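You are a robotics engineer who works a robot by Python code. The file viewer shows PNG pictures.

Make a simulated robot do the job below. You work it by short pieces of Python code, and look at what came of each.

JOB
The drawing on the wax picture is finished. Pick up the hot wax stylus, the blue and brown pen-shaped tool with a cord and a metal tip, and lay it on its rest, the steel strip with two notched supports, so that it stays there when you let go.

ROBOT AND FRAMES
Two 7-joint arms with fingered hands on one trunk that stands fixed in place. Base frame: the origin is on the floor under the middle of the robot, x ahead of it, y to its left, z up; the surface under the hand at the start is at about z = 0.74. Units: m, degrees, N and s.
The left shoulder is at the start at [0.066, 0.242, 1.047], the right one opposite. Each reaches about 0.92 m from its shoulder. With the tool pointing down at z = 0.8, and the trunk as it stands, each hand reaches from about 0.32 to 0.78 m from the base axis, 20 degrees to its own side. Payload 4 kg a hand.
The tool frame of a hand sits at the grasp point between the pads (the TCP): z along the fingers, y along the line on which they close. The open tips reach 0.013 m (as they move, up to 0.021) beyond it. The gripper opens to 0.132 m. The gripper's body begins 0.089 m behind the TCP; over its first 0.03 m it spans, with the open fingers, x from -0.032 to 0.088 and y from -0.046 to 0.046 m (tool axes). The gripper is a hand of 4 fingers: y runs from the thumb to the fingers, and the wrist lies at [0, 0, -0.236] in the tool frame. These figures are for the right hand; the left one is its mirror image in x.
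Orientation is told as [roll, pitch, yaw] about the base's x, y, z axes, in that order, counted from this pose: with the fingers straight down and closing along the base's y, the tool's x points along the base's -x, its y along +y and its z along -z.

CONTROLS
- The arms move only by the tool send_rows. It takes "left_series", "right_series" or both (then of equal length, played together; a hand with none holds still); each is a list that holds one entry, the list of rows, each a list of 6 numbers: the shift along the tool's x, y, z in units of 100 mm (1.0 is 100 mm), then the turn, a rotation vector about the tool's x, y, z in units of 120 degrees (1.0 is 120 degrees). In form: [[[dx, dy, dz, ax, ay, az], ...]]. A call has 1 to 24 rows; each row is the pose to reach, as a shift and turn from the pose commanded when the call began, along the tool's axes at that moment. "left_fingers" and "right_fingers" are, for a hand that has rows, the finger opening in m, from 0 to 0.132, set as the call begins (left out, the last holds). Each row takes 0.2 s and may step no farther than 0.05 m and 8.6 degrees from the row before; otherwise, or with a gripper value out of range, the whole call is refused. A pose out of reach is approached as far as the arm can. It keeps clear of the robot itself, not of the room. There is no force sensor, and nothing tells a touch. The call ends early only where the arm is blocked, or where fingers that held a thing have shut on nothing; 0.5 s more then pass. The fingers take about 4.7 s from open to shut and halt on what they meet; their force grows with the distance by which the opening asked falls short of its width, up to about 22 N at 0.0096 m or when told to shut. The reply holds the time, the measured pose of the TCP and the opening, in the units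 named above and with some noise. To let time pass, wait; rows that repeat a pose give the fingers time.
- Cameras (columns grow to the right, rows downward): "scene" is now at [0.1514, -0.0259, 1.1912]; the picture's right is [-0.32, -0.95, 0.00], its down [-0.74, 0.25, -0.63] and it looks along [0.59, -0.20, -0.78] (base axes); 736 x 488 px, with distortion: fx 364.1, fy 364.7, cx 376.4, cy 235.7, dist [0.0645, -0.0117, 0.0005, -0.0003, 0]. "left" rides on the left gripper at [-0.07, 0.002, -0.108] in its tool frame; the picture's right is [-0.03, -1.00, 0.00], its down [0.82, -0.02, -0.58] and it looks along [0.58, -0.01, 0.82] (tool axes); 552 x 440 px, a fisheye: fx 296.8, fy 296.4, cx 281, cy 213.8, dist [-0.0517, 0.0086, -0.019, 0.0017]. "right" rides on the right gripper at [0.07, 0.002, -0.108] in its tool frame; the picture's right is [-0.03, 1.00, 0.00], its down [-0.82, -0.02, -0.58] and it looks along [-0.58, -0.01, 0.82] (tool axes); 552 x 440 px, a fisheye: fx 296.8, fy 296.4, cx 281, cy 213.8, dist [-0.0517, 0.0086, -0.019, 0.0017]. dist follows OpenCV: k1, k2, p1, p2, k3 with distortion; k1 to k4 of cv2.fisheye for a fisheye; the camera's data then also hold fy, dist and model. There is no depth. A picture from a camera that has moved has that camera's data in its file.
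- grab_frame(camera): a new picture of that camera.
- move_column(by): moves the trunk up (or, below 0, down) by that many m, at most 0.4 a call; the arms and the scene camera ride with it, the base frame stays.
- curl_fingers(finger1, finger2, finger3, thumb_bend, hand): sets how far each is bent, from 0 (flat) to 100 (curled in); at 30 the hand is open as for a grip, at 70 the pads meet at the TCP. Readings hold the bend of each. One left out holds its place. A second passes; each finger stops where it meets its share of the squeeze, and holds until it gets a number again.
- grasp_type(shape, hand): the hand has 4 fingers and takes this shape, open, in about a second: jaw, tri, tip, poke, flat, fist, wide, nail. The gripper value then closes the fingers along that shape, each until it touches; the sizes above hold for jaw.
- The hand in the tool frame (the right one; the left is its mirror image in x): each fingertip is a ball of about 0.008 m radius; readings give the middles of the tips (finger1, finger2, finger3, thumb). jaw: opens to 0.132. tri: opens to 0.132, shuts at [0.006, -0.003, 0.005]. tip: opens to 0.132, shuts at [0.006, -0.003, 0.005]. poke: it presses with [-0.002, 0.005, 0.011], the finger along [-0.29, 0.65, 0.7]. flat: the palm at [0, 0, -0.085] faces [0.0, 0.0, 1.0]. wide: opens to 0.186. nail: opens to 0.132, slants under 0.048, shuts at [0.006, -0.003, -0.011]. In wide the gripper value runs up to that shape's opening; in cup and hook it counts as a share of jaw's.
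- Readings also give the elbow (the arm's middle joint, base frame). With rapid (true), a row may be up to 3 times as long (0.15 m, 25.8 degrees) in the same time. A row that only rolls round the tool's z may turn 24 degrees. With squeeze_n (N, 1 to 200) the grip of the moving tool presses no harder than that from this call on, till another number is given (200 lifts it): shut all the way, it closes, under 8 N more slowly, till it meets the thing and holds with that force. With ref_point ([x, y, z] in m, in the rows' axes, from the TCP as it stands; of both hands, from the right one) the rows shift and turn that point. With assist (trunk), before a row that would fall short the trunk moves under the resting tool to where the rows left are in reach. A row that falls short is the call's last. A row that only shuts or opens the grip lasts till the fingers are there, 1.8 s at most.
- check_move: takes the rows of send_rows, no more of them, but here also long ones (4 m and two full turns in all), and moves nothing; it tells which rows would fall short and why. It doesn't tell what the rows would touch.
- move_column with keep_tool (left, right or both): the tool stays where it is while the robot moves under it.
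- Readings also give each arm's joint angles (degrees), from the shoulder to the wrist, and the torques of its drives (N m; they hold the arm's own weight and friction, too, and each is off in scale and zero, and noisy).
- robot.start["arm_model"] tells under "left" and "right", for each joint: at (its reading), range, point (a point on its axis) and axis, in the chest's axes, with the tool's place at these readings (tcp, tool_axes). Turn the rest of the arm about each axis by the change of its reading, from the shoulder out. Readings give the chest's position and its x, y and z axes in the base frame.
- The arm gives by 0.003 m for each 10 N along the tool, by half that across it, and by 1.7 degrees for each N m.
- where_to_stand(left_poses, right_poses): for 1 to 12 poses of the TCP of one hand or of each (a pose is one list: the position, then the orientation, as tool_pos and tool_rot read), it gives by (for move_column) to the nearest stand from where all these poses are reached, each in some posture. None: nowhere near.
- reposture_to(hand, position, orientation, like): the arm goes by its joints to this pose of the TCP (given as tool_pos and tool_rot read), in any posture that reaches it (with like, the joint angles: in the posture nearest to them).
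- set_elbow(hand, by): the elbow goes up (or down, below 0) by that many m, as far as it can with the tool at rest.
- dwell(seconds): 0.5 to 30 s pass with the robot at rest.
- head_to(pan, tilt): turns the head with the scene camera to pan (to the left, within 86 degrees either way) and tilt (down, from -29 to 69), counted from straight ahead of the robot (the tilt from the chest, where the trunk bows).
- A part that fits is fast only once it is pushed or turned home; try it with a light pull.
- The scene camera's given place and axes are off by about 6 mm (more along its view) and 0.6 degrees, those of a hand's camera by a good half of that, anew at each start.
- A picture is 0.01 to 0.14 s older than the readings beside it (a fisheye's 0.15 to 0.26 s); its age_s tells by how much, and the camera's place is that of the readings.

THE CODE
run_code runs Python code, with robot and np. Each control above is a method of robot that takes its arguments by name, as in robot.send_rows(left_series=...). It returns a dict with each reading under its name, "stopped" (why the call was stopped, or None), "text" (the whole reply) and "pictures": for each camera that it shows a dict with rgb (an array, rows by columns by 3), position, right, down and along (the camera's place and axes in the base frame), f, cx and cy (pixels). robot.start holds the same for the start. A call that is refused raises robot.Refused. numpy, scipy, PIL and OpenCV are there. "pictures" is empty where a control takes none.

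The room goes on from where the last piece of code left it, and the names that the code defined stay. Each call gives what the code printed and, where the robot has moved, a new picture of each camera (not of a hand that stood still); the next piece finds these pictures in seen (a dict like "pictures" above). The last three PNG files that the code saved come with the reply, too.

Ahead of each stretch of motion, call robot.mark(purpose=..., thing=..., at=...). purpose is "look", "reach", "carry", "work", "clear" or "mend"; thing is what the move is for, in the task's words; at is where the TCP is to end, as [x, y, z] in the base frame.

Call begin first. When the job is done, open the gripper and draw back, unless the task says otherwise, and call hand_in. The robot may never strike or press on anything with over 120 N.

Request:
begin()

```text
The code runs in /workdir/runs/start0.
time: 0.0
left_tool_pos: [0.5535, 0.1191, 1.0089]
left_tool_rot: [-0.1, 0.1, 0.0]
left_width: 0.1318
left_shape: jaw
left_bend: [30.0, 30.0, 30.0, 30.0]
left_fingertips: [[-0.0179, 0.0733, 0.005], [0.0174, 0.0739, 0.0049], [0.018, -0.0742, 0.0054], [-0.0177, -0.0741, 0.005]]
left_joint angles: [108.6, 25.3, -68.7, 85.6, -83.8, 115.2, -26.9]
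left_joint torques: [18.0, 0.58, 7.28, -0.22, -0.09, 0.07, -0.03]
left_elbow: [0.3921, 0.3687, 1.1071]
right_tool_pos: [0.5385, -0.3676, 0.9293]
right_tool_rot: [0.1, 0.1, 0.0]
right_width: 0.132
right_shape: jaw
right_bend: [30.0, 30.0, 30.0, 30.0]
right_fingertips: [[0.0174, 0.0741, 0.0046], [-0.018, 0.0736, 0.004], [-0.0188, -0.0735, 0.0055], [0.0177, -0.0739, 0.0044]]
right_joint angles: [91.3, 56.4, -57.6, 95.6, -92.8, 115.2, 127.2]
right_joint torques: [24.04, 2.18, 9.21, 0.58, 0.06, 0.03, -0.12]
right_elbow: [0.2823, -0.5207, 1.0317]
trunk travel left (down, up): [-0.276, 0.48]
chest position: [0.0477, -0.0003, 1.0486]
chest axes: [[0.9838, 0.0, -0.1792], [0.0, 1.0, 0.0], [0.1792, 0.0, 0.9838]]
head pan, tilt: [-18.9, 51.2]
at 0 s; pictures: scene, right, left
```

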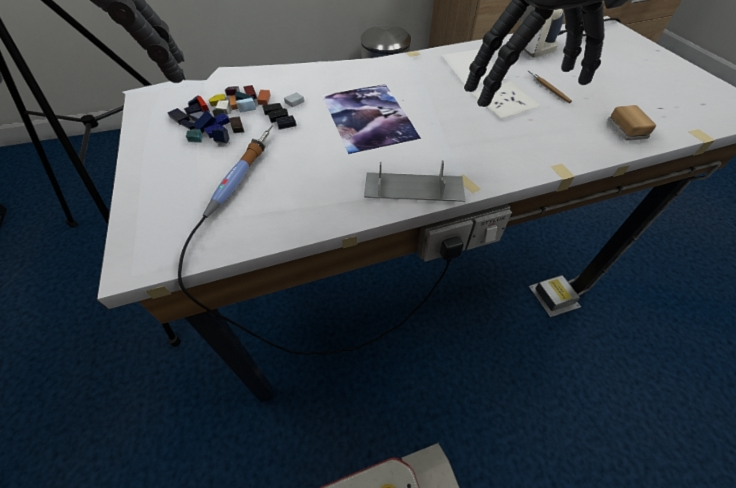

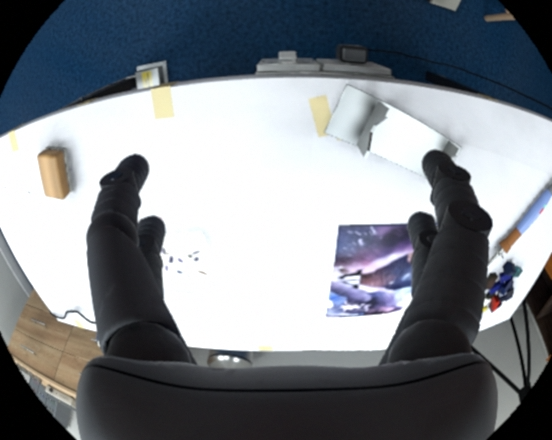

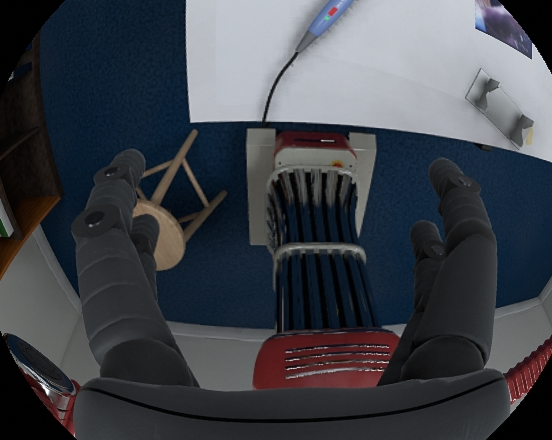

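```python
import cv2, os
from PIL import Image
print(robot.start.keys())
P=robot.start['pictures']
for k,v in P.items():
    print(k,{a:(b if a!='rgb' else b.shape) for a,b in v.items()})
def crop(pic,box,s,name):
    im=Image.fromarray(pic['rgb']).crop(box)
    im=im.resize((int(im.width*s),int(im.height*s)),Image.BICUBIC); im.save(name)
crop(P['scene'],(150,70,330,250),6,'a.png')
crop(P['scene'],(345,140,495,225),8,'b.png')
crop(P['right'],(310,70,480,190),7,'c.png')
print(robot.start['arm_model'])
```

```text
dict_keys(['stopped', 'text', 'time', 'left_tool_pos', 'left_tool_rot', 'left_width', 'left_shape', 'left_bend', 'left_fingertips', 'left_joint angles', 'left_joint torques', 'left_elbow', 'right_tool_pos', 'right_tool_rot', 'right_width', 'right_shape', 'right_bend', 'right_fingertips', 'right_joint angles', 'right_joint torques', 'right_elbow', 'trunk travel left (down, up)', 'chest position', 'chest axes', 'head pan, tilt', 'pictures', 'arm_model'])
scene {'position': array([ 0.1514, -0.0259,  1.1912]), 'right': array([-3.245e-01, -9.459e-01,  3.000e-04]), 'down': array([-0.7378,  0.2529, -0.6258]), 'along': array([ 0.5919, -0.2033, -0.78  ]), 'f': 364.1, 'cx': 376.4, 'cy': 235.7, 'fy': 364.7, 'dist': array([ 0.0645, -0.0117,  0.0005, -0.0003,  0.    ]), 'model': 'radial', 'age_s': 0.018, 'rgb': (488, 736, 3)}
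right {'position': array([ 0.4688, -0.3666,  1.0377]), 'right': array([ 0.0246,  0.9997, -0.001 ]), 'down': array([ 0.8172, -0.0195,  0.576 ]), 'along': array([ 0.5758, -0.015 , -0.8175]), 'f': 296.8, 'cx': 281.0, 'cy': 213.8, 'fy': 296.4, 'dist': array([-0.0517,  0.0086, -0.019 ,  0.0017]), 'model': 'fisheye', 'age_s': 0.162, 'rgb': (440, 552, 3)}
left {'position': array([0.6254, 0.1191, 1.1175]), 'right': array([ 2.540e-02, -9.997e-01,  1.000e-04]), 'down': array([-0.8146, -0.0205,  0.5796]), 'along': array([-0.5794, -0.0148, -0.8149]), 'f': 296.8, 'cx': 281.0, 'cy': 213.8, 'fy': 296.4, 'dist': array([-0.0517,  0.0086, -0.019 ,  0.0017]), 'model': 'fisheye', 'age_s': 0.174, 'rgb': (440, 552, 3)}
{'left': {'at': [108.59, 25.27, -68.69, 85.57, -83.77, 115.2, -26.89], 'range': [[-66.0, 170.0], [-23.0, 147.0], [-147.0, 147.0], [2.0, 144.0], [-164.0, 164.0], [-115.0, 115.0], [-172.0, 172.0]], 'point': [[0.0186, 0.1704, 0.0013], [0.0186, 0.2424, 0.0013], [0.1095, 0.2877, 0.032], [0.3296, 0.3674, 0.1181], [0.3894, 0.2982, 0.1773], [0.4617, 0.1191, 0.2866], [0.4716, 0.1191, 0.2325]], 'axis': [[0.0, -1.0, 0.0], [-0.3198, 0.0, 0.9475], [-0.8568, -0.4269, -0.2892], [0.4449, -0.3286, -0.8331], [-0.3261, 0.807, -0.4924], [0.8775, 0.4522, 0.1599], [-0.1794, 0.0001, 0.9838]], 'slides': [False, False, False, False, False, False, False], 'tcp': [0.5041, 0.1191, 0.0541], 'tool_axes': [[-0.9838, 0.0, -0.1794], [0.0001, 1.0, -0.0001], [0.1794, -0.0001, -0.9838]]}, 'right': {'at': [91.31, 56.37, -57.62, 95.64, -92.81, 115.22, 127.23], 'range': [[-66.0, 170.0], [-23.0, 147.0], [-147.0, 147.0], [2.0, 144.0], [-164.0, 164.0], [-115.0, 115.0], [-172.0, 172.0]], 'point': [[0.0186, -0.1704, 0.0013], [0.0186, -0.2424, 0.0013], [0.0773, -0.3307, 0.0028], [0.2357, -0.5223, 0.0231], [0.3208, -0.4893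, 0.0825], [0.4611, -0.3678, 0.2042], [0.471, -0.3678, 0.15]], 'axis': [[0.0, -1.0, 0.0], [0.0241, 0.0, -0.9997], [0.5537, -0.8326, 0.0133], [-0.4661, -0.2966, 0.8335], [0.6322, 0.5474, 0.5483], [-0.5953, 0.7962, -0.1084], [0.1793, 0.0, -0.9838]], 'slides': [False, False, False, False, False, False, False], 'tcp': [0.5035, -0.3678, -0.0284], 'tool_axes': [[-0.9838, 0.0, -0.1793], [0.0, 1.0, 0.0], [0.1793, 0.0, -0.9838]]}}
at 0 s; pictures: a.png, b.png, c.png
```

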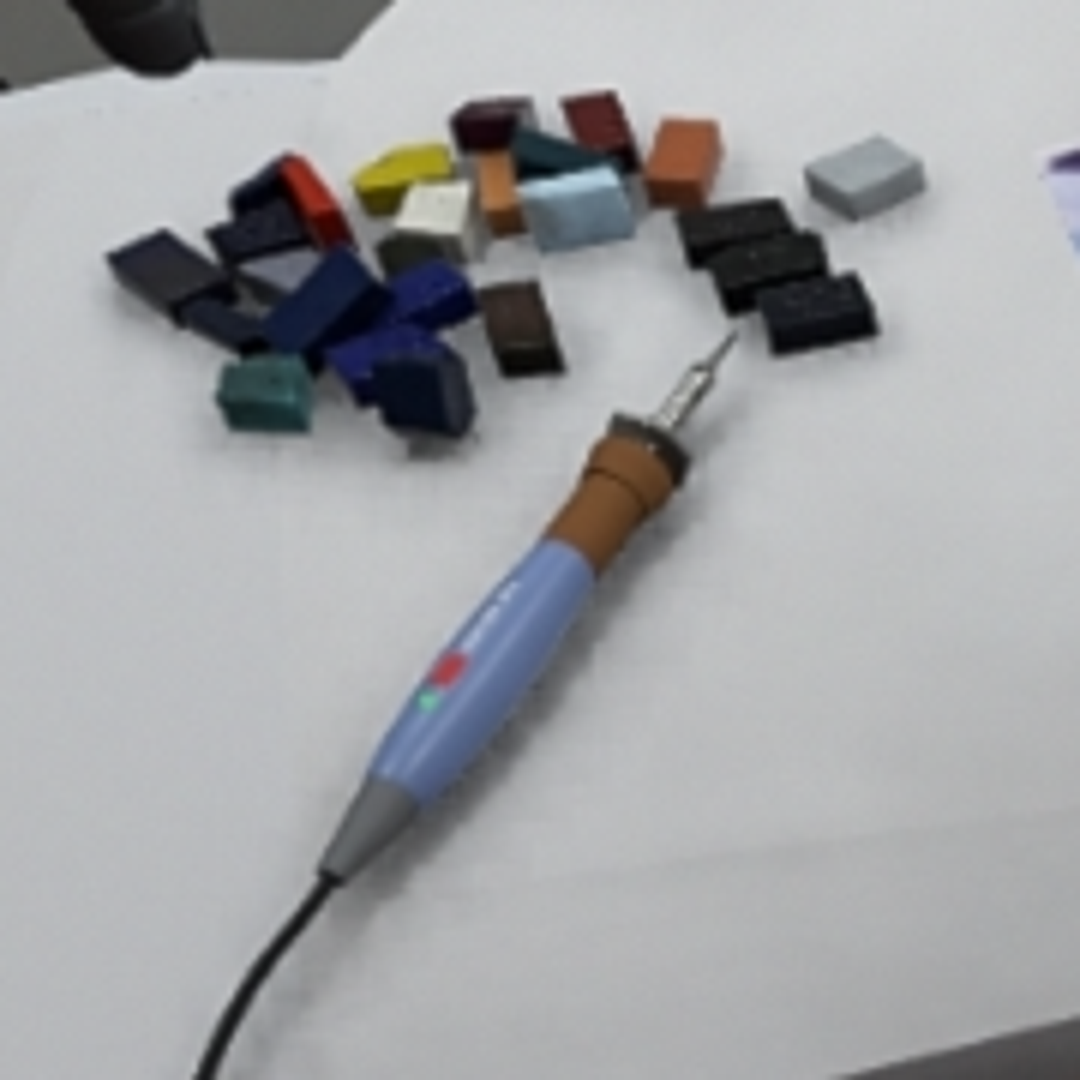

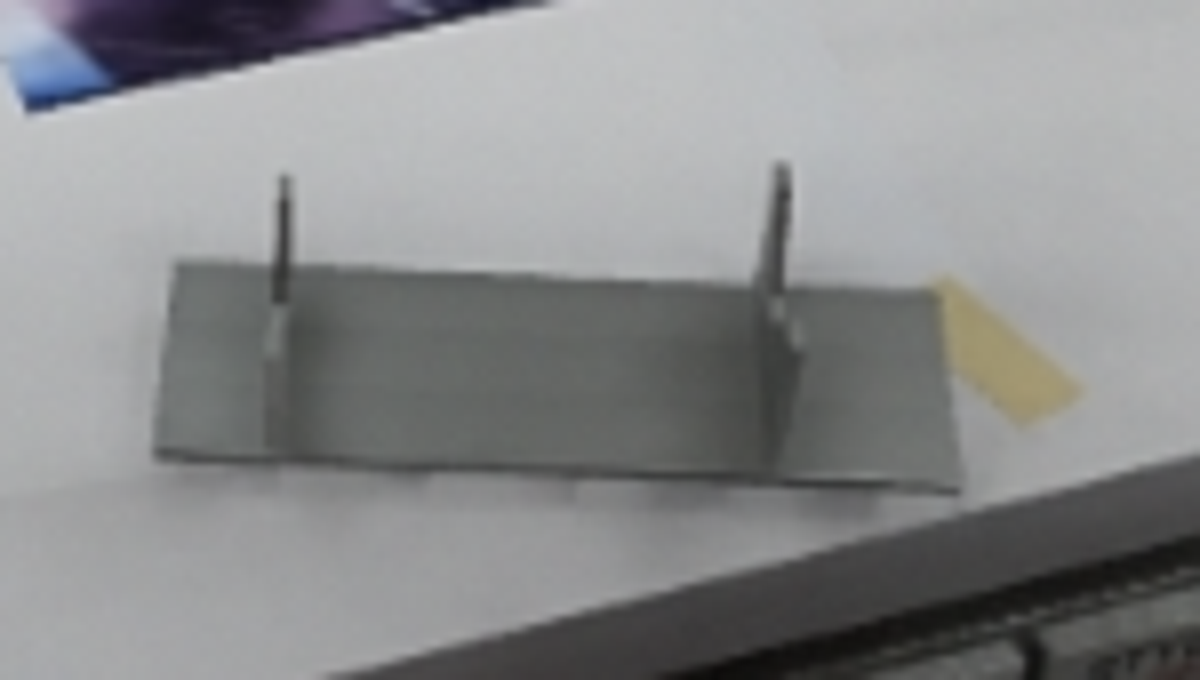

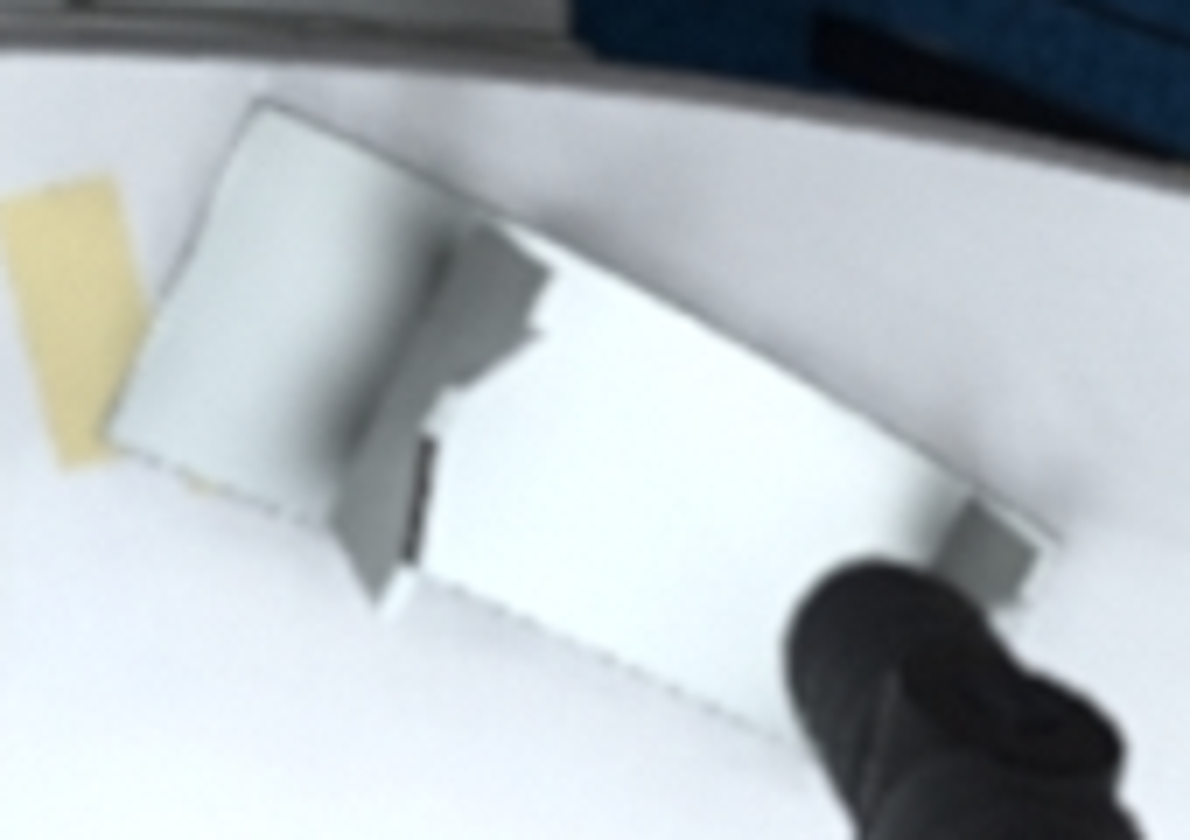

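```python
crop(P['left'],(455,55,550,160),10,'a.png')
crop(P['left'],(255,0,375,130),8,'b.png')
crop(P['right'],(470,180,552,320),8,'c.png')
def K(p): return np.array([[p['f'],0,p['cx']],[0,p['fy'],p['cy']],[0,0,1.]])
def Rm(p): return np.array([p['right'],p['down'],p['along']]).T
def ray(p,uv):
    pt=np.array(uv,float).reshape(1,1,2)
    if p['model']=='fisheye': n=cv2.fisheye.undistortPoints(pt,K(p),np.array(p['dist'],float))
    else: n=cv2.undistortPoints(pt,K(p),np.array(p['dist'],float))
    d=Rm(p)@np.array([n[0,0,0],n[0,0,1],1.]); return np.array(p['position']),d/np.linalg.norm(d)
def onz(p,uv,z):
    o,d=ray(p,uv); return o+d*(z-o[2])/d[2]
def proj(p,X):
    X=np.atleast_2d(X).astype(float); c=(X-p['position'])@Rm(p)
    if p['model']=='fisheye':
        r=np.hypot(c[:,0],c[:,1]); th=np.arctan2(r,c[:,2]); k=p['dist']
        td=th*(1+k[0]*th**2+k[1]*th**4+k[2]*th**6+k[3]*th**8)
        return np.c_[p['f']*td*c[:,0]/r+p['cx'],p['fy']*td*c[:,1]/r+p['cy']]
    return cv2.projectPoints(c,np.zeros(3),np.zeros(3),K(p),np.array(p['dist'],float))[0][:,0]
def tri(*obs):
    A=np.zeros((3,3));b=np.zeros(3);rs=[]
    for p,uv in obs:
        o,d=ray(p,uv);M=np.eye(3)-np.outer(d,d);A+=M;b+=M@o;rs.append((o,M))
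    X=np.linalg.solve(A,b); return X,[np.linalg.norm(M@(X-o)) for o,M in rs]
def un(box,s,xy): return (box[0]+(xy[0])/s-0.5, box[1]+(xy[1])/s-0.5)
np.set_printoptions(precision=4,suppress=True)
```

```text
at 0 s; pictures: a.png, b.png, c.png
```

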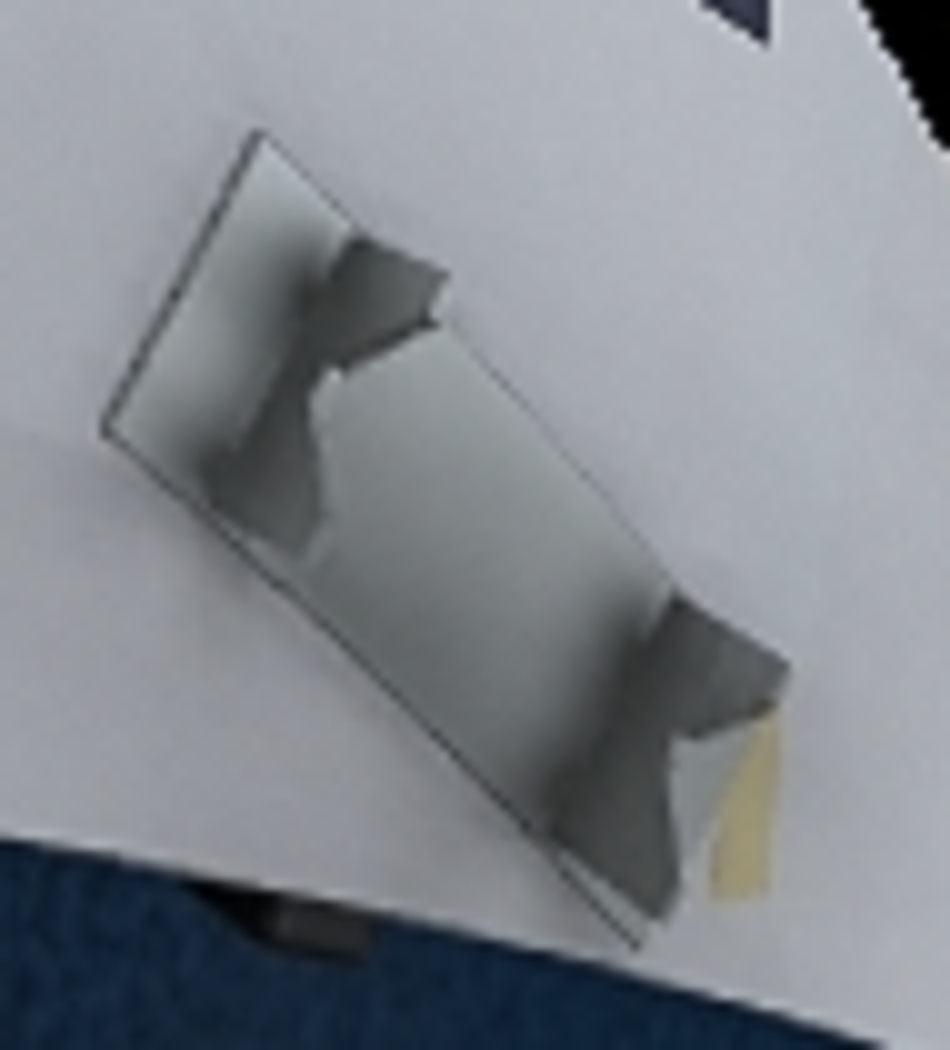

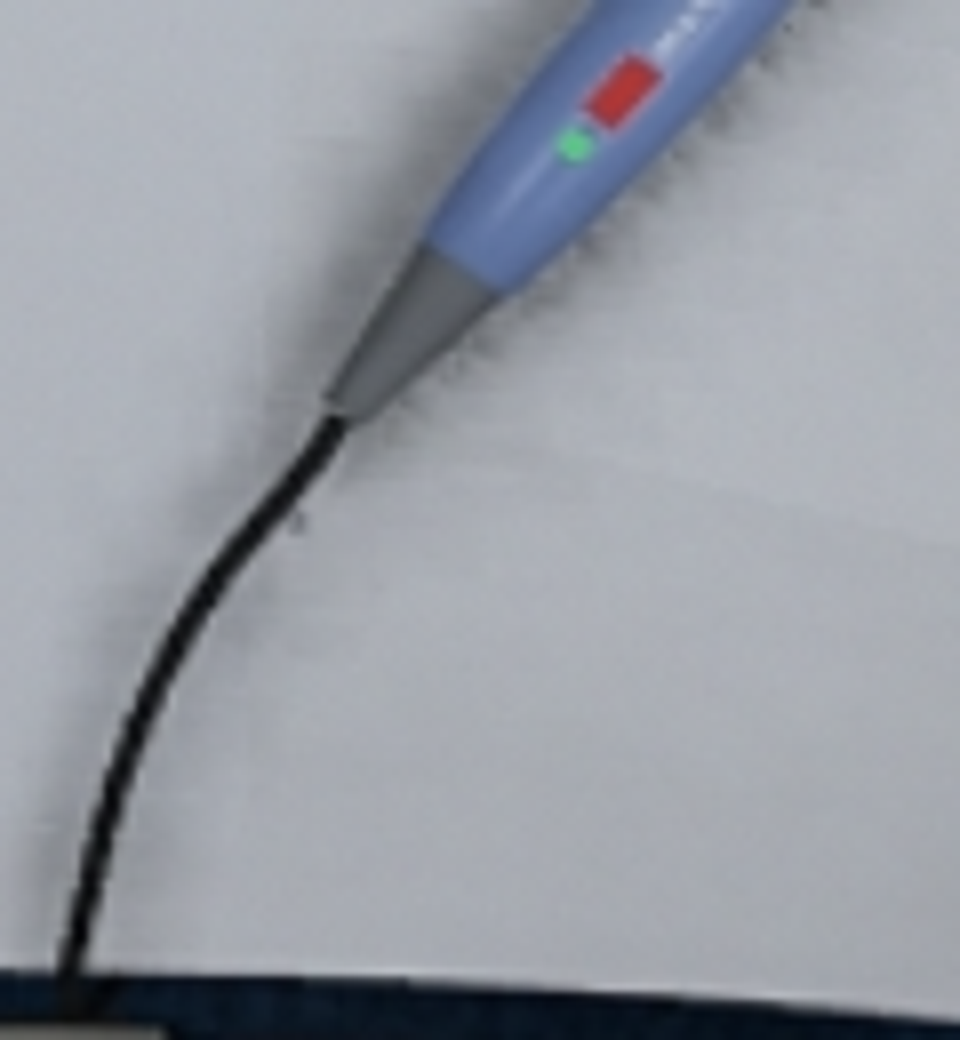

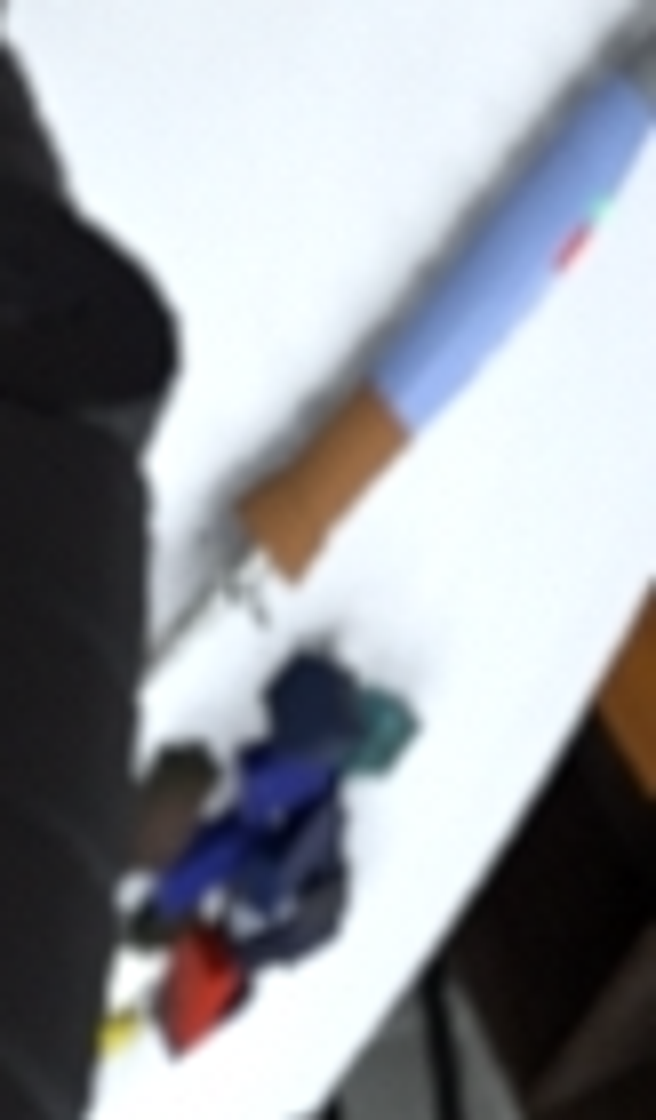

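```python
S,L,Rr=P['scene'],P['left'],P['right']
sa=lambda xy:(S,un((150,70),6,xy)); sb=lambda xy:(S,un((345,140),8,xy)); rc=lambda xy:(Rr,un((310,70),7,xy))
la=lambda xy:(L,un((455,55),10,xy)); lb=lambda xy:(L,un((255,0),8,xy)); rd=lambda xy:(Rr,un((470,180),8,xy))
pts={
'far-left corner':[sb((176,262)),la((258,130))],
'near-left corner':[sb((155,455)),la((104,432)),rc((1062,545))],
'near-right':[sb((961,490)),la((638,948)),rc((262,98))],
'far-right':[sb((938,292)),rc((105,438))],
'supL far top':[sb((286,176)),la((449,274))],
'supL near top':[sb((272,350)),la((303,560)),rc((1042,550))],
'supR far top':[sb((783,162)),la((791,665)),rc((378,610))],
'supR near top':[sb((797,350)),la((662,922)),rc((556,270))],
'pic corner':[sb((27,114)),la((769,46))],
'green':[sa((428,699)),lb((574,146)),rd((600,208))],
'red':[sa((449,669)),lb((622,92)),rd((573,247))],
'tail':[sa((331,876)),lb((341,415))],
'blue/grey':[sa((396,790)),lb((464,267))],
'blue/brown':[sa((570,560)),rd((392,408))],
'table corner':[(S,(97.5,299)),(L,(189.5,122))],
}
for k,v in pts.items():
    X,e=tri(*v); print(k,X,np.array(e), [onz(*o,0.742)[:2] for o in v])
for n,xy in dict(tip=(738,330),shaft=(706,368),col=(652,440),bb=(570,560),bg=(396,790),tail=(331,876)).items():
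    print(n,onz(*sa(xy),0.754))
```

```text
far-left corner [ 0.6308 -0.1708  0.7485] [0.0013 0.0013] [array([ 0.6391, -0.1742]), array([ 0.6305, -0.1744])]
near-left corner [ 0.5778 -0.15    0.7463] [0.0005 0.0024 0.0027] [array([ 0.5817, -0.1507]), array([ 0.5749, -0.1526]), array([ 0.5821, -0.1475])]
near-right [ 0.5142 -0.3051  0.7477] [0.0033 0.0006 0.0037] [array([ 0.5157, -0.3102]), array([ 0.5119, -0.3114]), array([ 0.5185, -0.3019])]
far-right [ 0.5669 -0.3266  0.7517] [0.0027 0.0027] [array([ 0.5731, -0.3341]), array([ 0.5727, -0.3236])]
supL far top [ 0.6203 -0.1931  0.7752] [0.0015 0.0015] [array([ 0.6593, -0.2079]), array([ 0.6193, -0.2213])]
supL near top [ 0.5704 -0.1737  0.7738] [0.0014 0.0022 0.0014] [array([ 0.6045, -0.1854]), array([ 0.5634, -0.1991]), array([ 0.5835, -0.1519])]
supR far top [ 0.5816 -0.2912  0.7832] [0.002  0.0019 0.0012] [array([ 0.6256, -0.3205]), array([ 0.5758, -0.3385]), array([ 0.6011, -0.278 ])]
supR near top [ 0.5304 -0.2706  0.7825] [0.0017 0.0009 0.0021] [array([ 0.5663, -0.296 ]), array([ 0.5182, -0.3166]), array([ 0.5425, -0.2542])]
pic corner [ 0.656  -0.1635  0.8206] [0.0393 0.0393] [array([ 0.7007, -0.1565]), array([ 0.6924, -0.3053])]
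green [0.6527 0.0693 0.7668] [0.0039 0.0032 0.0035] [array([0.6861, 0.0786]), array([0.6513, 0.0649]), array([0.6701, 0.1034])]
red [0.6622 0.0628 0.7675] [0.0039 0.0031 0.0034] [array([0.6972, 0.0718]), array([0.6616, 0.0579]), array([0.6807, 0.0976])]
tail [0.6037 0.1012 0.761 ] [0.0015 0.0015] [array([0.6231, 0.1083]), array([0.603 , 0.0987])]
blue/grey [0.6286 0.0837 0.7625] [0.0008 0.0008] [array([0.651 , 0.0898]), array([0.6291, 0.0809])]
blue/brown [0.7142 0.0303 0.7559] [0.0023 0.0023] [array([0.736 , 0.0328]), array([0.7232, 0.0467])]
table corner [0.5081 0.2423 0.7454] [0.0032 0.0032] [array([0.511, 0.248]), array([0.5081, 0.2401])]
tip [ 0.8215 -0.0352  0.754 ]
shaft [ 0.8038 -0.0219  0.754 ]
col [0.7712 0.     0.754 ]
bb [0.7204 0.0312 0.754 ]
bg [0.6377 0.0867 0.754 ]
tail [0.6105 0.1047 0.754 ]
at 0 s; pictures: none, as the robot has not moved
```

```python
from scipy.spatial.transform import Rotation as Rot, Slerp
R0=np.diag([-1.,1,-1])
def rpy2R(r): return Rot.from_euler('xyz',r,degrees=True).as_matrix()@R0
def R2rpy(R): return Rot.from_matrix(R@R0.T).as_euler('xyz',degrees=True)
for nm,kw in dict(
 Lpick=dict(left_poses=[[0.69,0.046,0.767,0,0,-33.5]]),
 Lplace=dict(left_poses=[[0.575,-0.232,0.785,0,0,-112]]),
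 Lboth=dict(left_poses=[[0.69,0.046,0.767,0,0,-33.5],[0.69,0.046,0.85,0,0,-33.5],[0.575,-0.232,0.85,0,0,-112],[0.575,-0.232,0.785,0,0,-112]]),
 Rpick=dict(right_poses=[[0.69,0.046,0.767,0,0,-33.5]]),
 Rpick2=dict(right_poses=[[0.69,0.046,0.767,0,0,146.5]]),
 Rplace=dict(right_poses=[[0.575,-0.232,0.785,0,0,-112]]),
 Rplace2=dict(right_poses=[[0.575,-0.232,0.785,0,0,68]]),
).items():
    try: print(nm,robot.where_to_stand(**kw)['text'])
    except Exception as e: print(nm,e)
```

```text
Lpick by: -0.2
Lplace by: None
Lboth by: None
Rpick by: None
Rpick2 by: -0.2
Rplace by: 0.0
Rplace2 by: 0.0
at 0 s; pictures: scene
```

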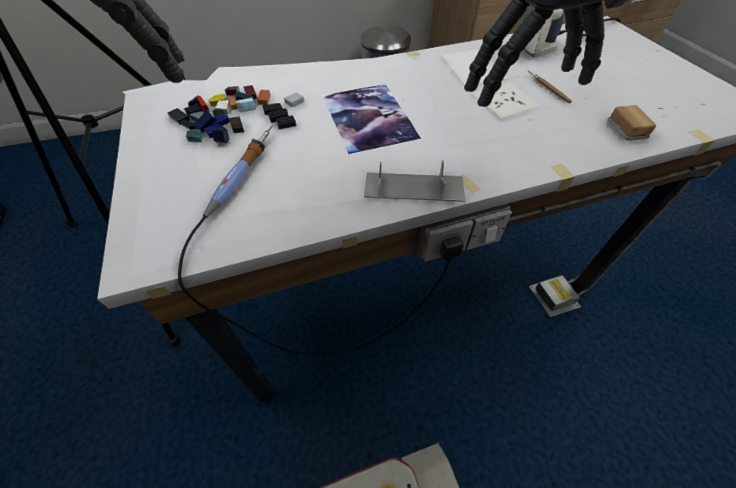

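```python
from scipy.optimize import least_squares
AM=robot.start['arm_model']
chp=np.array(robot.start['chest position']); chR=np.array(robot.start['chest axes']).T
def fk(h,q,chp=chp,chR=chR,full=False):
    m=AM[h]; R=np.eye(3); t=np.zeros(3); pts=[]
    for i in range(7):
        a=np.array(m['axis'][i]); a=a/np.linalg.norm(a); p=np.array(m['point'][i])
        pts.append(chp+chR@(R@p+t))
        Ri=Rot.from_rotvec(a*np.radians(q[i]-m['at'][i])).as_matrix()
        t=R@(p-Ri@p)+t; R=R@Ri
    pos=chp+chR@(R@np.array(m['tcp'])+t); RR=chR@R@np.array(m['tool_axes']).T
    return (pos,RR,np.array(pts)) if full else (pos,RR)
for h in ['left','right']:
    p,R,pts_=fk(h,robot.start[h+'_joint angles'],full=True); print(p,R2rpy(R)); print(pts_)
def ik(h,p,R,q0,w=1e-4,margin=3,**kw):
    rg=np.array(AM[h]['range']); lo=rg[:,0]+margin; hi=rg[:,1]-margin
    q0=np.clip(q0,lo+.01,hi-.01)
    def f(q):
        pp,RR=fk(h,q,**kw); return np.r_[(pp-p)*10,Rot.from_matrix(RR@R.T).as_rotvec()*2,w*(q-q0)]
    r=least_squares(f,q0,bounds=(lo,hi)); return r.x,np.linalg.norm(r.fun[:3])/10,np.degrees(np.linalg.norm(r.fun[3:6])/2)
np.set_printoptions(precision=3,suppress=True,linewidth=150)
for h,y0,y1 in [('left',-33.5,-112),('left',146.5,68),('right',-33.5,-112),('right',146.5,68)]:
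  for pitch in [-30,-15,0,15,30]:
    q0=np.array(robot.start[h+'_joint angles']); 
    if y0>0: q0[6]+= 146 if h=='left' else -146
    q,e,er=ik(h,np.array([0.69,0.046,0.767]),rpy2R([0,pitch,y0]),q0)
    q2,e2,er2=ik(h,np.array([0.575,-0.232,0.785]),rpy2R([0,pitch,y1]),q)
    print(h,y0,pitch,q.round(0),round(e,3),round(er,1),q2.round(0),round(e2,3),round(er2,1))
```

```text
[0.5534 0.1191 1.0115] [ 0.0193 -0.0511  0.0045]
[[0.0662 0.1701 1.0465]
 [0.0662 0.2421 1.0465]
 [0.1611 0.2875 1.0605]
 [0.3931 0.3673 1.1058]
 [0.4625 0.2981 1.1533]
 [0.5532 0.119  1.2478]
 [0.5533 0.119  1.1929]]
[ 0.538  -0.3684  0.9305] [ 0.0379 -0.0109 -0.0332]
[[ 0.0662 -0.1707  1.0465]
 [ 0.0662 -0.2427  1.0465]
 [ 0.1242 -0.331   1.0375]
 [ 0.2836 -0.5227  1.0291]
 [ 0.378  -0.4898  1.0723]
 [ 0.538  -0.3686  1.1669]
 [ 0.538  -0.3685  1.1118]]
left -33.5 -30 [  87.   26.  -82.   84. -115.   63.  -63.] 0.0 0.0 [  87.  -17.  -69.   37.  -91.   80. -153.] 0.0 0.0
left -33.5 -15 [  91.   17.  -82.   68. -105.   77.  -72.] 0.0 0.0 [  97.  -20.  -90.   37.  -81.   78. -146.] 0.005 1.8
left -33.5 0 [ 94.   3. -84.  43. -99.  89. -84.] 0.0 0.0 [  97.  -20.  -90.   45.  -93.   82. -137.] 0.02 6.6
left -33.5 15 [  96.  -14.  -88.   10.  -97.   97. -100.] 0.013 4.5 [  97.  -20.  -90.   52. -104.   88. -131.] 0.037 12.4
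left -33.5 30 [ 96. -15. -92.  10. -96. 103. -99.] 0.039 12.8 [  95.  -20.  -90.   58. -115.   95. -128.] 0.055 18.6
left 146.5 -30 [ 96. -15. -92.  10. -96. 103.  81.] 0.039 12.8 [  95.  -20.  -90.   58. -115.   95.   52.] 0.055 18.6
left 146.5 -15 [ 96. -14. -90.  10. -94.  97.  81.] 0.013 4.5 [  97.  -20.  -90.   52. -104.   88.   49.] 0.037 12.4
left 146.5 0 [ 94.   3. -83.  43. -99.  90.  96.] 0.0 0.0 [ 97. -20. -90.  45. -93.  82.  43.] 0.02 6.6
left 146.5 15 [  90.   16.  -80.   68. -106.   78.  108.] 0.0 0.0 [ 97. -20. -90.  37. -81.  78.  34.] 0.005 1.8
left 146.5 30 [  84.   26.  -78.   84. -117.   66.  115.] 0.0 0.0 [ 86. -17. -66.  37. -94.  81.  27.] 0.0 0.0
right -33.5 -30 [  77.  -14.  -57.   50. -161.   98.  169.] 0.003 2.5 [  93.   -4.  -41.    5. -161.  112.  169.] 0.085 41.6
right -33.5 -15 [  85.  -12.  -63.   41. -138.   94.  169.] 0.0 0.0 [  94.    1.  -26.    5. -161.  112.  169.] 0.085 40.4
right -33.5 0 [  95.  -20.  -72.   10. -111.   87.  153.] 0.002 0.8 [  93.    6.  -11.    5. -161.  112.  169.] 0.085 38.4
right -33.5 15 [  94.  -16.  -64.   10. -106.   91.  149.] 0.017 5.7 [  91.   10.    4.    5. -161.  110.  169.] 0.089 35.0
right -33.5 30 [ 92. -13. -60.  10. -99.  94. 148.] 0.032 11.0 [  88.   14.   19.    5. -161.  109.  169.] 0.09 31.7
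right 146.5 -30 [ 92. -13. -60.  10. -98.  94. -32.] 0.032 11.0 [ 92.  14. -81.   5. -66. 106.   8.] 0.088 28.4
right 146.5 -15 [  94.  -16.  -63.   10. -107.   91.  -31.] 0.017 5.7 [ 95.   8. -85.   5. -79. 107.  18.] 0.083 26.9
right 146.5 0 [  95.  -20.  -72.   10. -110.   87.  -27.] 0.002 0.8 [ 96.   1. -93.   5. -87. 110.  26.] 0.075 24.0
right 146.5 15 [  91.  -10.  -80.   41. -120.   89.   -7.] 0.0 0.0 [  86.   33.  -73.   87. -107.  112.   72.] 0.0 0.0
right 146.5 30 [  90.   -9.  -85.   52. -132.   91.    4.] 0.0 0.0 [ 98.  25. -96.  78. -99. 112.  74.] 0.0 0.0
at 0 s; pictures: none, as the robot has not moved
```

```python
cmd={h:(np.array(robot.start[h+'_tool_pos']),rpy2R([0,0,0])) for h in ['left','right']}
def rows_for(h,poses):
    p0,R0_=cmd[h]
    return [list(map(float,np.r_[R0_.T@(np.array(p)-p0)*10, np.degrees(Rot.from_matrix(R0_.T@R).as_rotvec())/120])) for p,R in poses]
def chk(**kw):
    try:
        r=robot.check_move(**{h+'_series':[rows_for(h,[(p[:3],rpy2R(p[3:])) for p in ps])] for h,ps in kw.items()}); print(r['text'])
    except Exception as e: print('ref',e)
for pitch,roll in [(0,0),(0,20),(0,-20),(-6,20),(-6,-20)]:
    print('---',pitch,roll, rpy2R([roll,pitch,-112])[:,2])
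    chk(left=[[0.69,0.046,0.85,0,pitch,-33.5],[0.69,0.046,0.767,0,pitch,-33.5],[0.68,0.04,0.85,0,pitch,-33.5],[0.62,-0.1,0.85,roll/2,pitch,-75],[0.575,-0.232,0.85,roll,pitch-4,-112],[0.575,-0.232,0.785,roll,pitch-4,-112]])
```

```text
--- 0 0 [ 0.  0. -1.]
left hand would fall short: row 5, 6 (row 5: the arm would meet the robot's body; short by 0.07 m and 19.0 degrees; no clear posture reaches the last pose from here; it does with the tool turned by [-6.0, -14.0, 1.0] degrees about the base axes; with assist the robot looks for a place from which the rows are in reach)
left fingertips at the last pose, as now bent (base frame): [[0.637, -0.277, 0.783], [0.65, -0.243, 0.781], [0.513, -0.188, 0.781], [0.499, -0.221, 0.783]]
--- 0 20 [ 0.317 -0.128 -0.94 ]
every row is in reach
left fingertips at the last pose, as now bent (base frame): [[0.635, -0.274, 0.809], [0.648, -0.241, 0.807], [0.518, -0.192, 0.756], [0.504, -0.225, 0.759]]
--- 0 -20 [-0.317  0.128 -0.94 ]
left hand would fall short: row 5, 6 (row 5: the arm is stretched; short by 0.141 m and 39.0 degrees; no clear posture reaches the last pose from here; with assist the robot looks for a place from which the rows are in reach)
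left fingertips at the last pose, as now bent (base frame): [[0.63, -0.276, 0.759], [0.644, -0.243, 0.756], [0.516, -0.187, 0.807], [0.503, -0.221, 0.809]]
--- -6 20 [ 0.28  -0.219 -0.935]
every row is in reach
left fingertips at the last pose, as now bent (base frame): [[0.636, -0.272, 0.811], [0.649, -0.239, 0.804], [0.517, -0.195, 0.755], [0.503, -0.228, 0.761]]
--- -6 -20 [-0.354  0.037 -0.935]
left hand would fall short: row 5, 6 (row 5: the arm is stretched; short by 0.113 m and 33.0 degrees; no clear posture reaches the last pose from here; with assist the robot looks for a place from which the rows are in reach)
left fingertips at the last pose, as now bent (base frame): [[0.629, -0.279, 0.761], [0.642, -0.246, 0.755], [0.517, -0.186, 0.804], [0.503, -0.218, 0.811]]
at 0 s; pictures: scene
```

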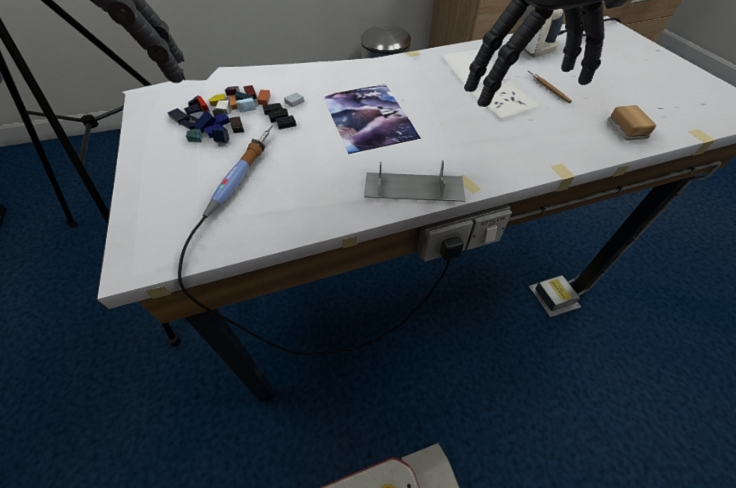

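```python
from scipy.interpolate import CubicSpline, PchipInterpolator
def path(h,wps,n,ease=True):
    p0,Rc=cmd[h]; W=np.array([np.r_[p0,R2rpy(Rc)]]+[list(w) for w in wps],float)
    d=np.linalg.norm(np.diff(W[:,:3],axis=0),axis=1)+np.linalg.norm(np.diff(W[:,3:],axis=0),axis=1)*0.002+1e-9
    s=np.r_[0,np.cumsum(d)]/d.sum()
    f=PchipInterpolator(s,W,axis=0)
    t=np.arange(1,n+1)/n; u=(0.5-0.5*np.cos(np.pi*t))*0.8+0.2*t if ease else t
    return [(w[:3],rpy2R(w[3:])) for w in f(u)]
log=[]
def go(n,left=None,right=None,check=False,ease=True,**kw):
    ps={h:path(h,w,n,ease) for h,w in dict(left=left,right=right).items() if w is not None}
    args={h+'_series':[rows_for(h,p)] for h,p in ps.items()}
    if check:
        r=robot.check_move(**args); print(r['text']); return r
    r=robot.send_rows(**args,**kw)
    for h,p in ps.items(): cmd[h]=p[-1]
    log.append(r)
    print('stopped',r['stopped'],'t',r['time'])
    for h in ps:
        for k in ['tool_pos','tool_rot','width','bend','fingertips','joint angles','joint torques']: print(h,k,r.get(h+'_'+k))
    print('chest',r.get('chest position'))
    return r
robot.mark(purpose='reach',thing='hot wax stylus',at=[0.688,0.046,0.768])
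r=go(12,left=[[0.688,0.046,0.835,0,0,-33.5]],left_fingers=0.06)
print(r['pictures'].keys())
```

```text
stopped None t 3.6
left tool_pos [0.6884, 0.047, 0.8372]
left tool_rot [0.0, 0.3, -33.3]
left width 0.0596
left bend [52.0, 52.0, 52.0, 52.0]
left fingertips [[-0.0184, 0.0378, 0.0055], [0.0178, 0.0382, 0.005], [0.0185, -0.0374, 0.0045], [-0.0176, -0.0387, 0.0046]]
left joint angles [103.4, 4.1, -90.9, 44.9, -87.4, 91.9, -82.4]
left joint torques [21.24, 0.25, 5.31, 0.09, 0.03, 0.14, 0.11]
chest [0.048, 0.0004, 1.0481]
dict_keys([])
at 4 s; pictures: scene, left
```

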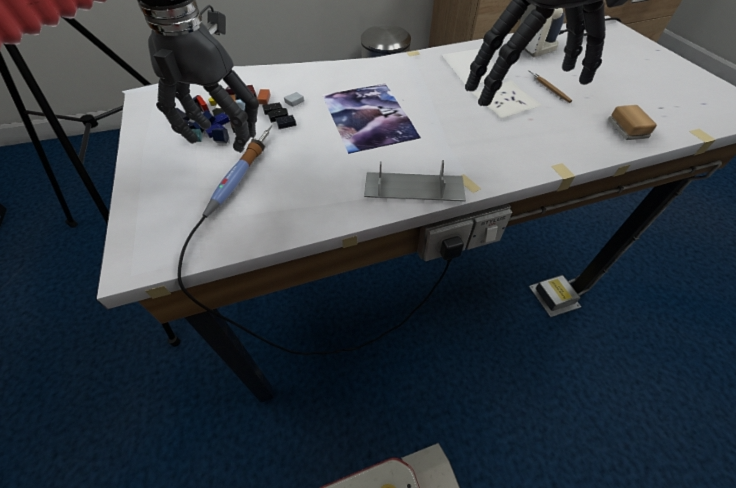

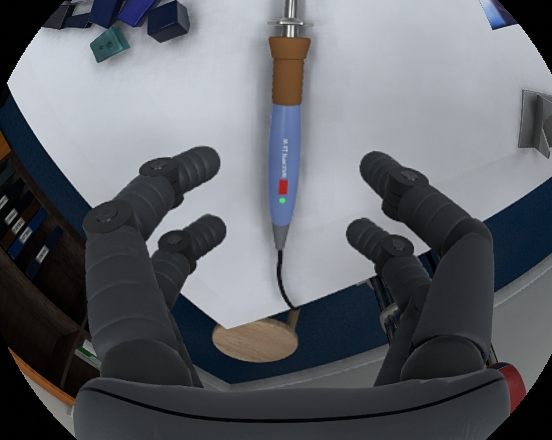

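```python
L1=seen['left']; S1=seen['scene']
print({a:b for a,b in L1.items() if a!='rgb'})
crop(L1,(230,0,350,270),5,'a.png')
crop(L1,(502,75,552,170),10,'b.png')
im=cv2.resize(L1['rgb'],None,fx=3,fy=3,interpolation=cv2.INTER_CUBIC)
tp=np.array(r['left_tool_pos']);tR=rpy2R(r['left_tool_rot'])
for f in r['left_fingertips']:
    X=tp+tR@np.array(f); uv=proj(L1,X)[0]; d=np.linalg.norm(X-L1['position'])
    cv2.circle(im,tuple(((uv+.5)*3).astype(int)),int(0.008/d*296*3),(255,0,0),1)
Image.fromarray(im[300:900,400:1300]).save('c.png')
```

```text
{'position': array([0.747, 0.009, 0.944]), 'right': array([-0.528, -0.849, -0.002]), 'down': array([-0.692,  0.429,  0.581]), 'along': array([-0.493,  0.308, -0.814]), 'f': 296.8, 'cx': 281.0, 'cy': 213.8, 'fy': 296.4, 'dist': array([-0.052,  0.009, -0.019,  0.002]), 'model': 'fisheye', 'age_s': 0.172}
at 4 s; pictures: a.png, b.png, c.png
```

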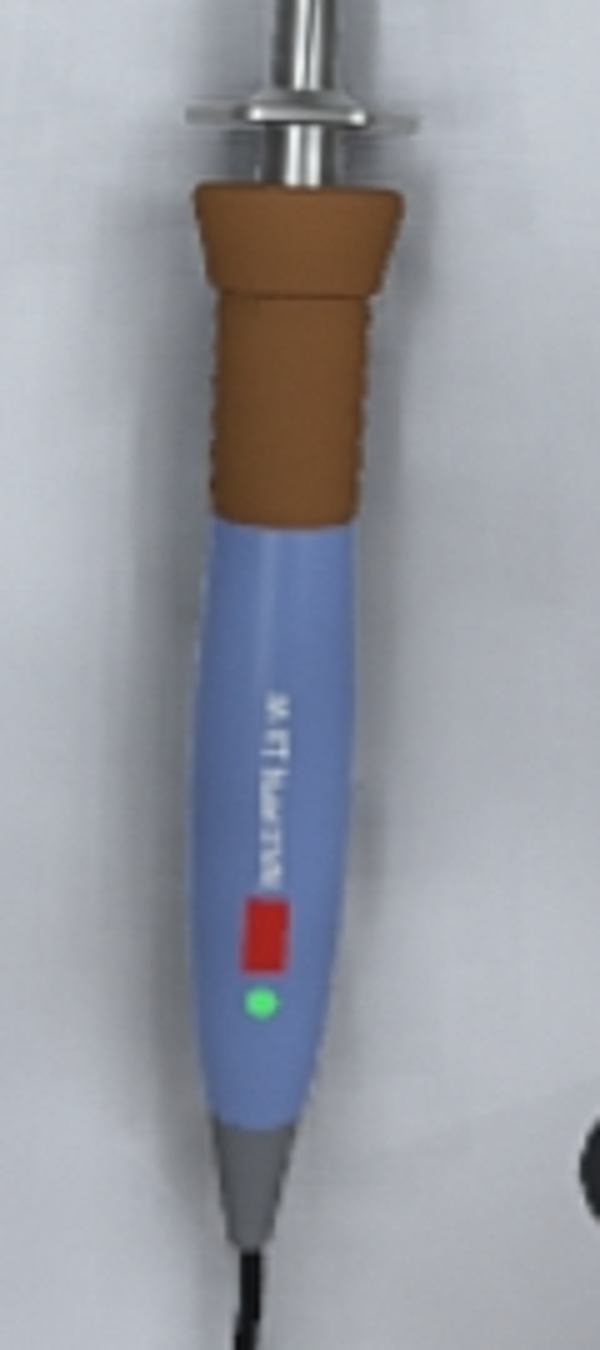

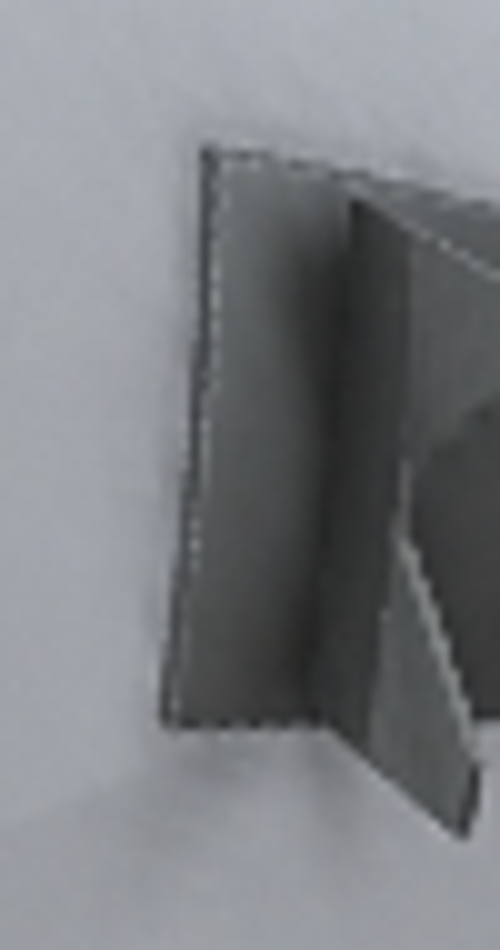

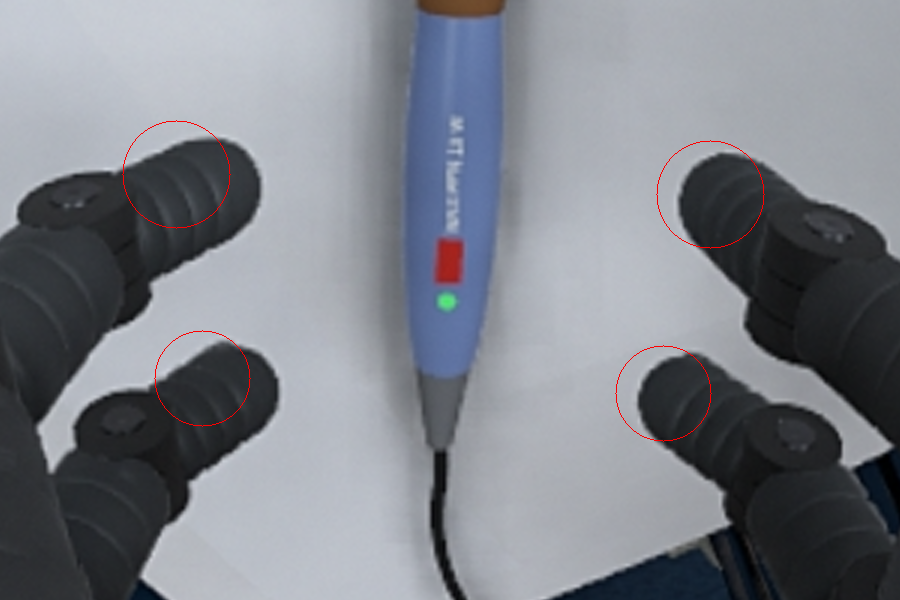

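```python
np.set_printoptions(precision=4,suppress=True,linewidth=150)
r1=r
def tips_tool(h,w):
    y=w/2+0.008; s=1 if h=='right' else -1
    return np.array([[0.018*s,y,0.005],[-0.018*s,y,0.005],[-0.018*s,-y,0.005],[0.018*s,-y,0.005]])
def tips_w(rd,h): return np.array(rd[h+'_tool_pos'])+tips_tool(h,rd[h+'_width'])@rpy2R(rd[h+'_tool_rot']).T
def sheet(items,name,half=24,s=6,cols=4):
    tiles=[]
    for i,(pic,uv) in enumerate(items):
        x0,y0=int(round(uv[0]))-half,int(round(uv[1]))-half
        t=np.array(Image.fromarray(pic['rgb']).crop((x0,y0,x0+2*half,y0+2*half)).resize((2*half*s,)*2,Image.BICUBIC))
        t=(255*(t/255.)**0.6).astype(np.uint8)
        c=((np.array(uv[:2])-[x0,y0]+.5)*s).astype(int)
        cv2.drawMarker(t,tuple(c),(255,0,0),cv2.MARKER_CROSS,10,1)
        if len(uv)>2: cv2.circle(t,tuple(c),int(uv[2]*s),(255,0,0),1)
        cv2.putText(t,f'{i}: {uv[0]:.1f},{uv[1]:.1f}',(3,14),0,0.5,(255,255,0),1)
        tiles.append(t)
    while len(tiles)%cols: tiles.append(np.zeros_like(tiles[0]))
    Image.fromarray(np.vstack([np.hstack(tiles[i:i+cols]) for i in range(0,len(tiles),cols)])).save(name)
items=[]
for pic,rd,h in [(L,robot.start,'left'),(L1,r1,'left'),(Rr,robot.start,'right')]:
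    for X in tips_w(rd,h):
        items.append((pic,np.r_[proj(pic,X)[0],0.008/np.linalg.norm(X-pic['position'])*296]))
sheet(items,'a.png',half=30,s=5)
items=[]
for pic,rd,h in [(S1,r1,'left'),(S,robot.start,'right'),(S,robot.start,'left')]:
    for X in tips_w(rd,h):
        items.append((pic,np.r_[proj(pic,X)[0],0.008/((X-pic['position'])@pic['along'])*364]))
sheet(items,'b.png',half=18,s=8)
```

```text
at 4 s; pictures: a.png, b.png
```

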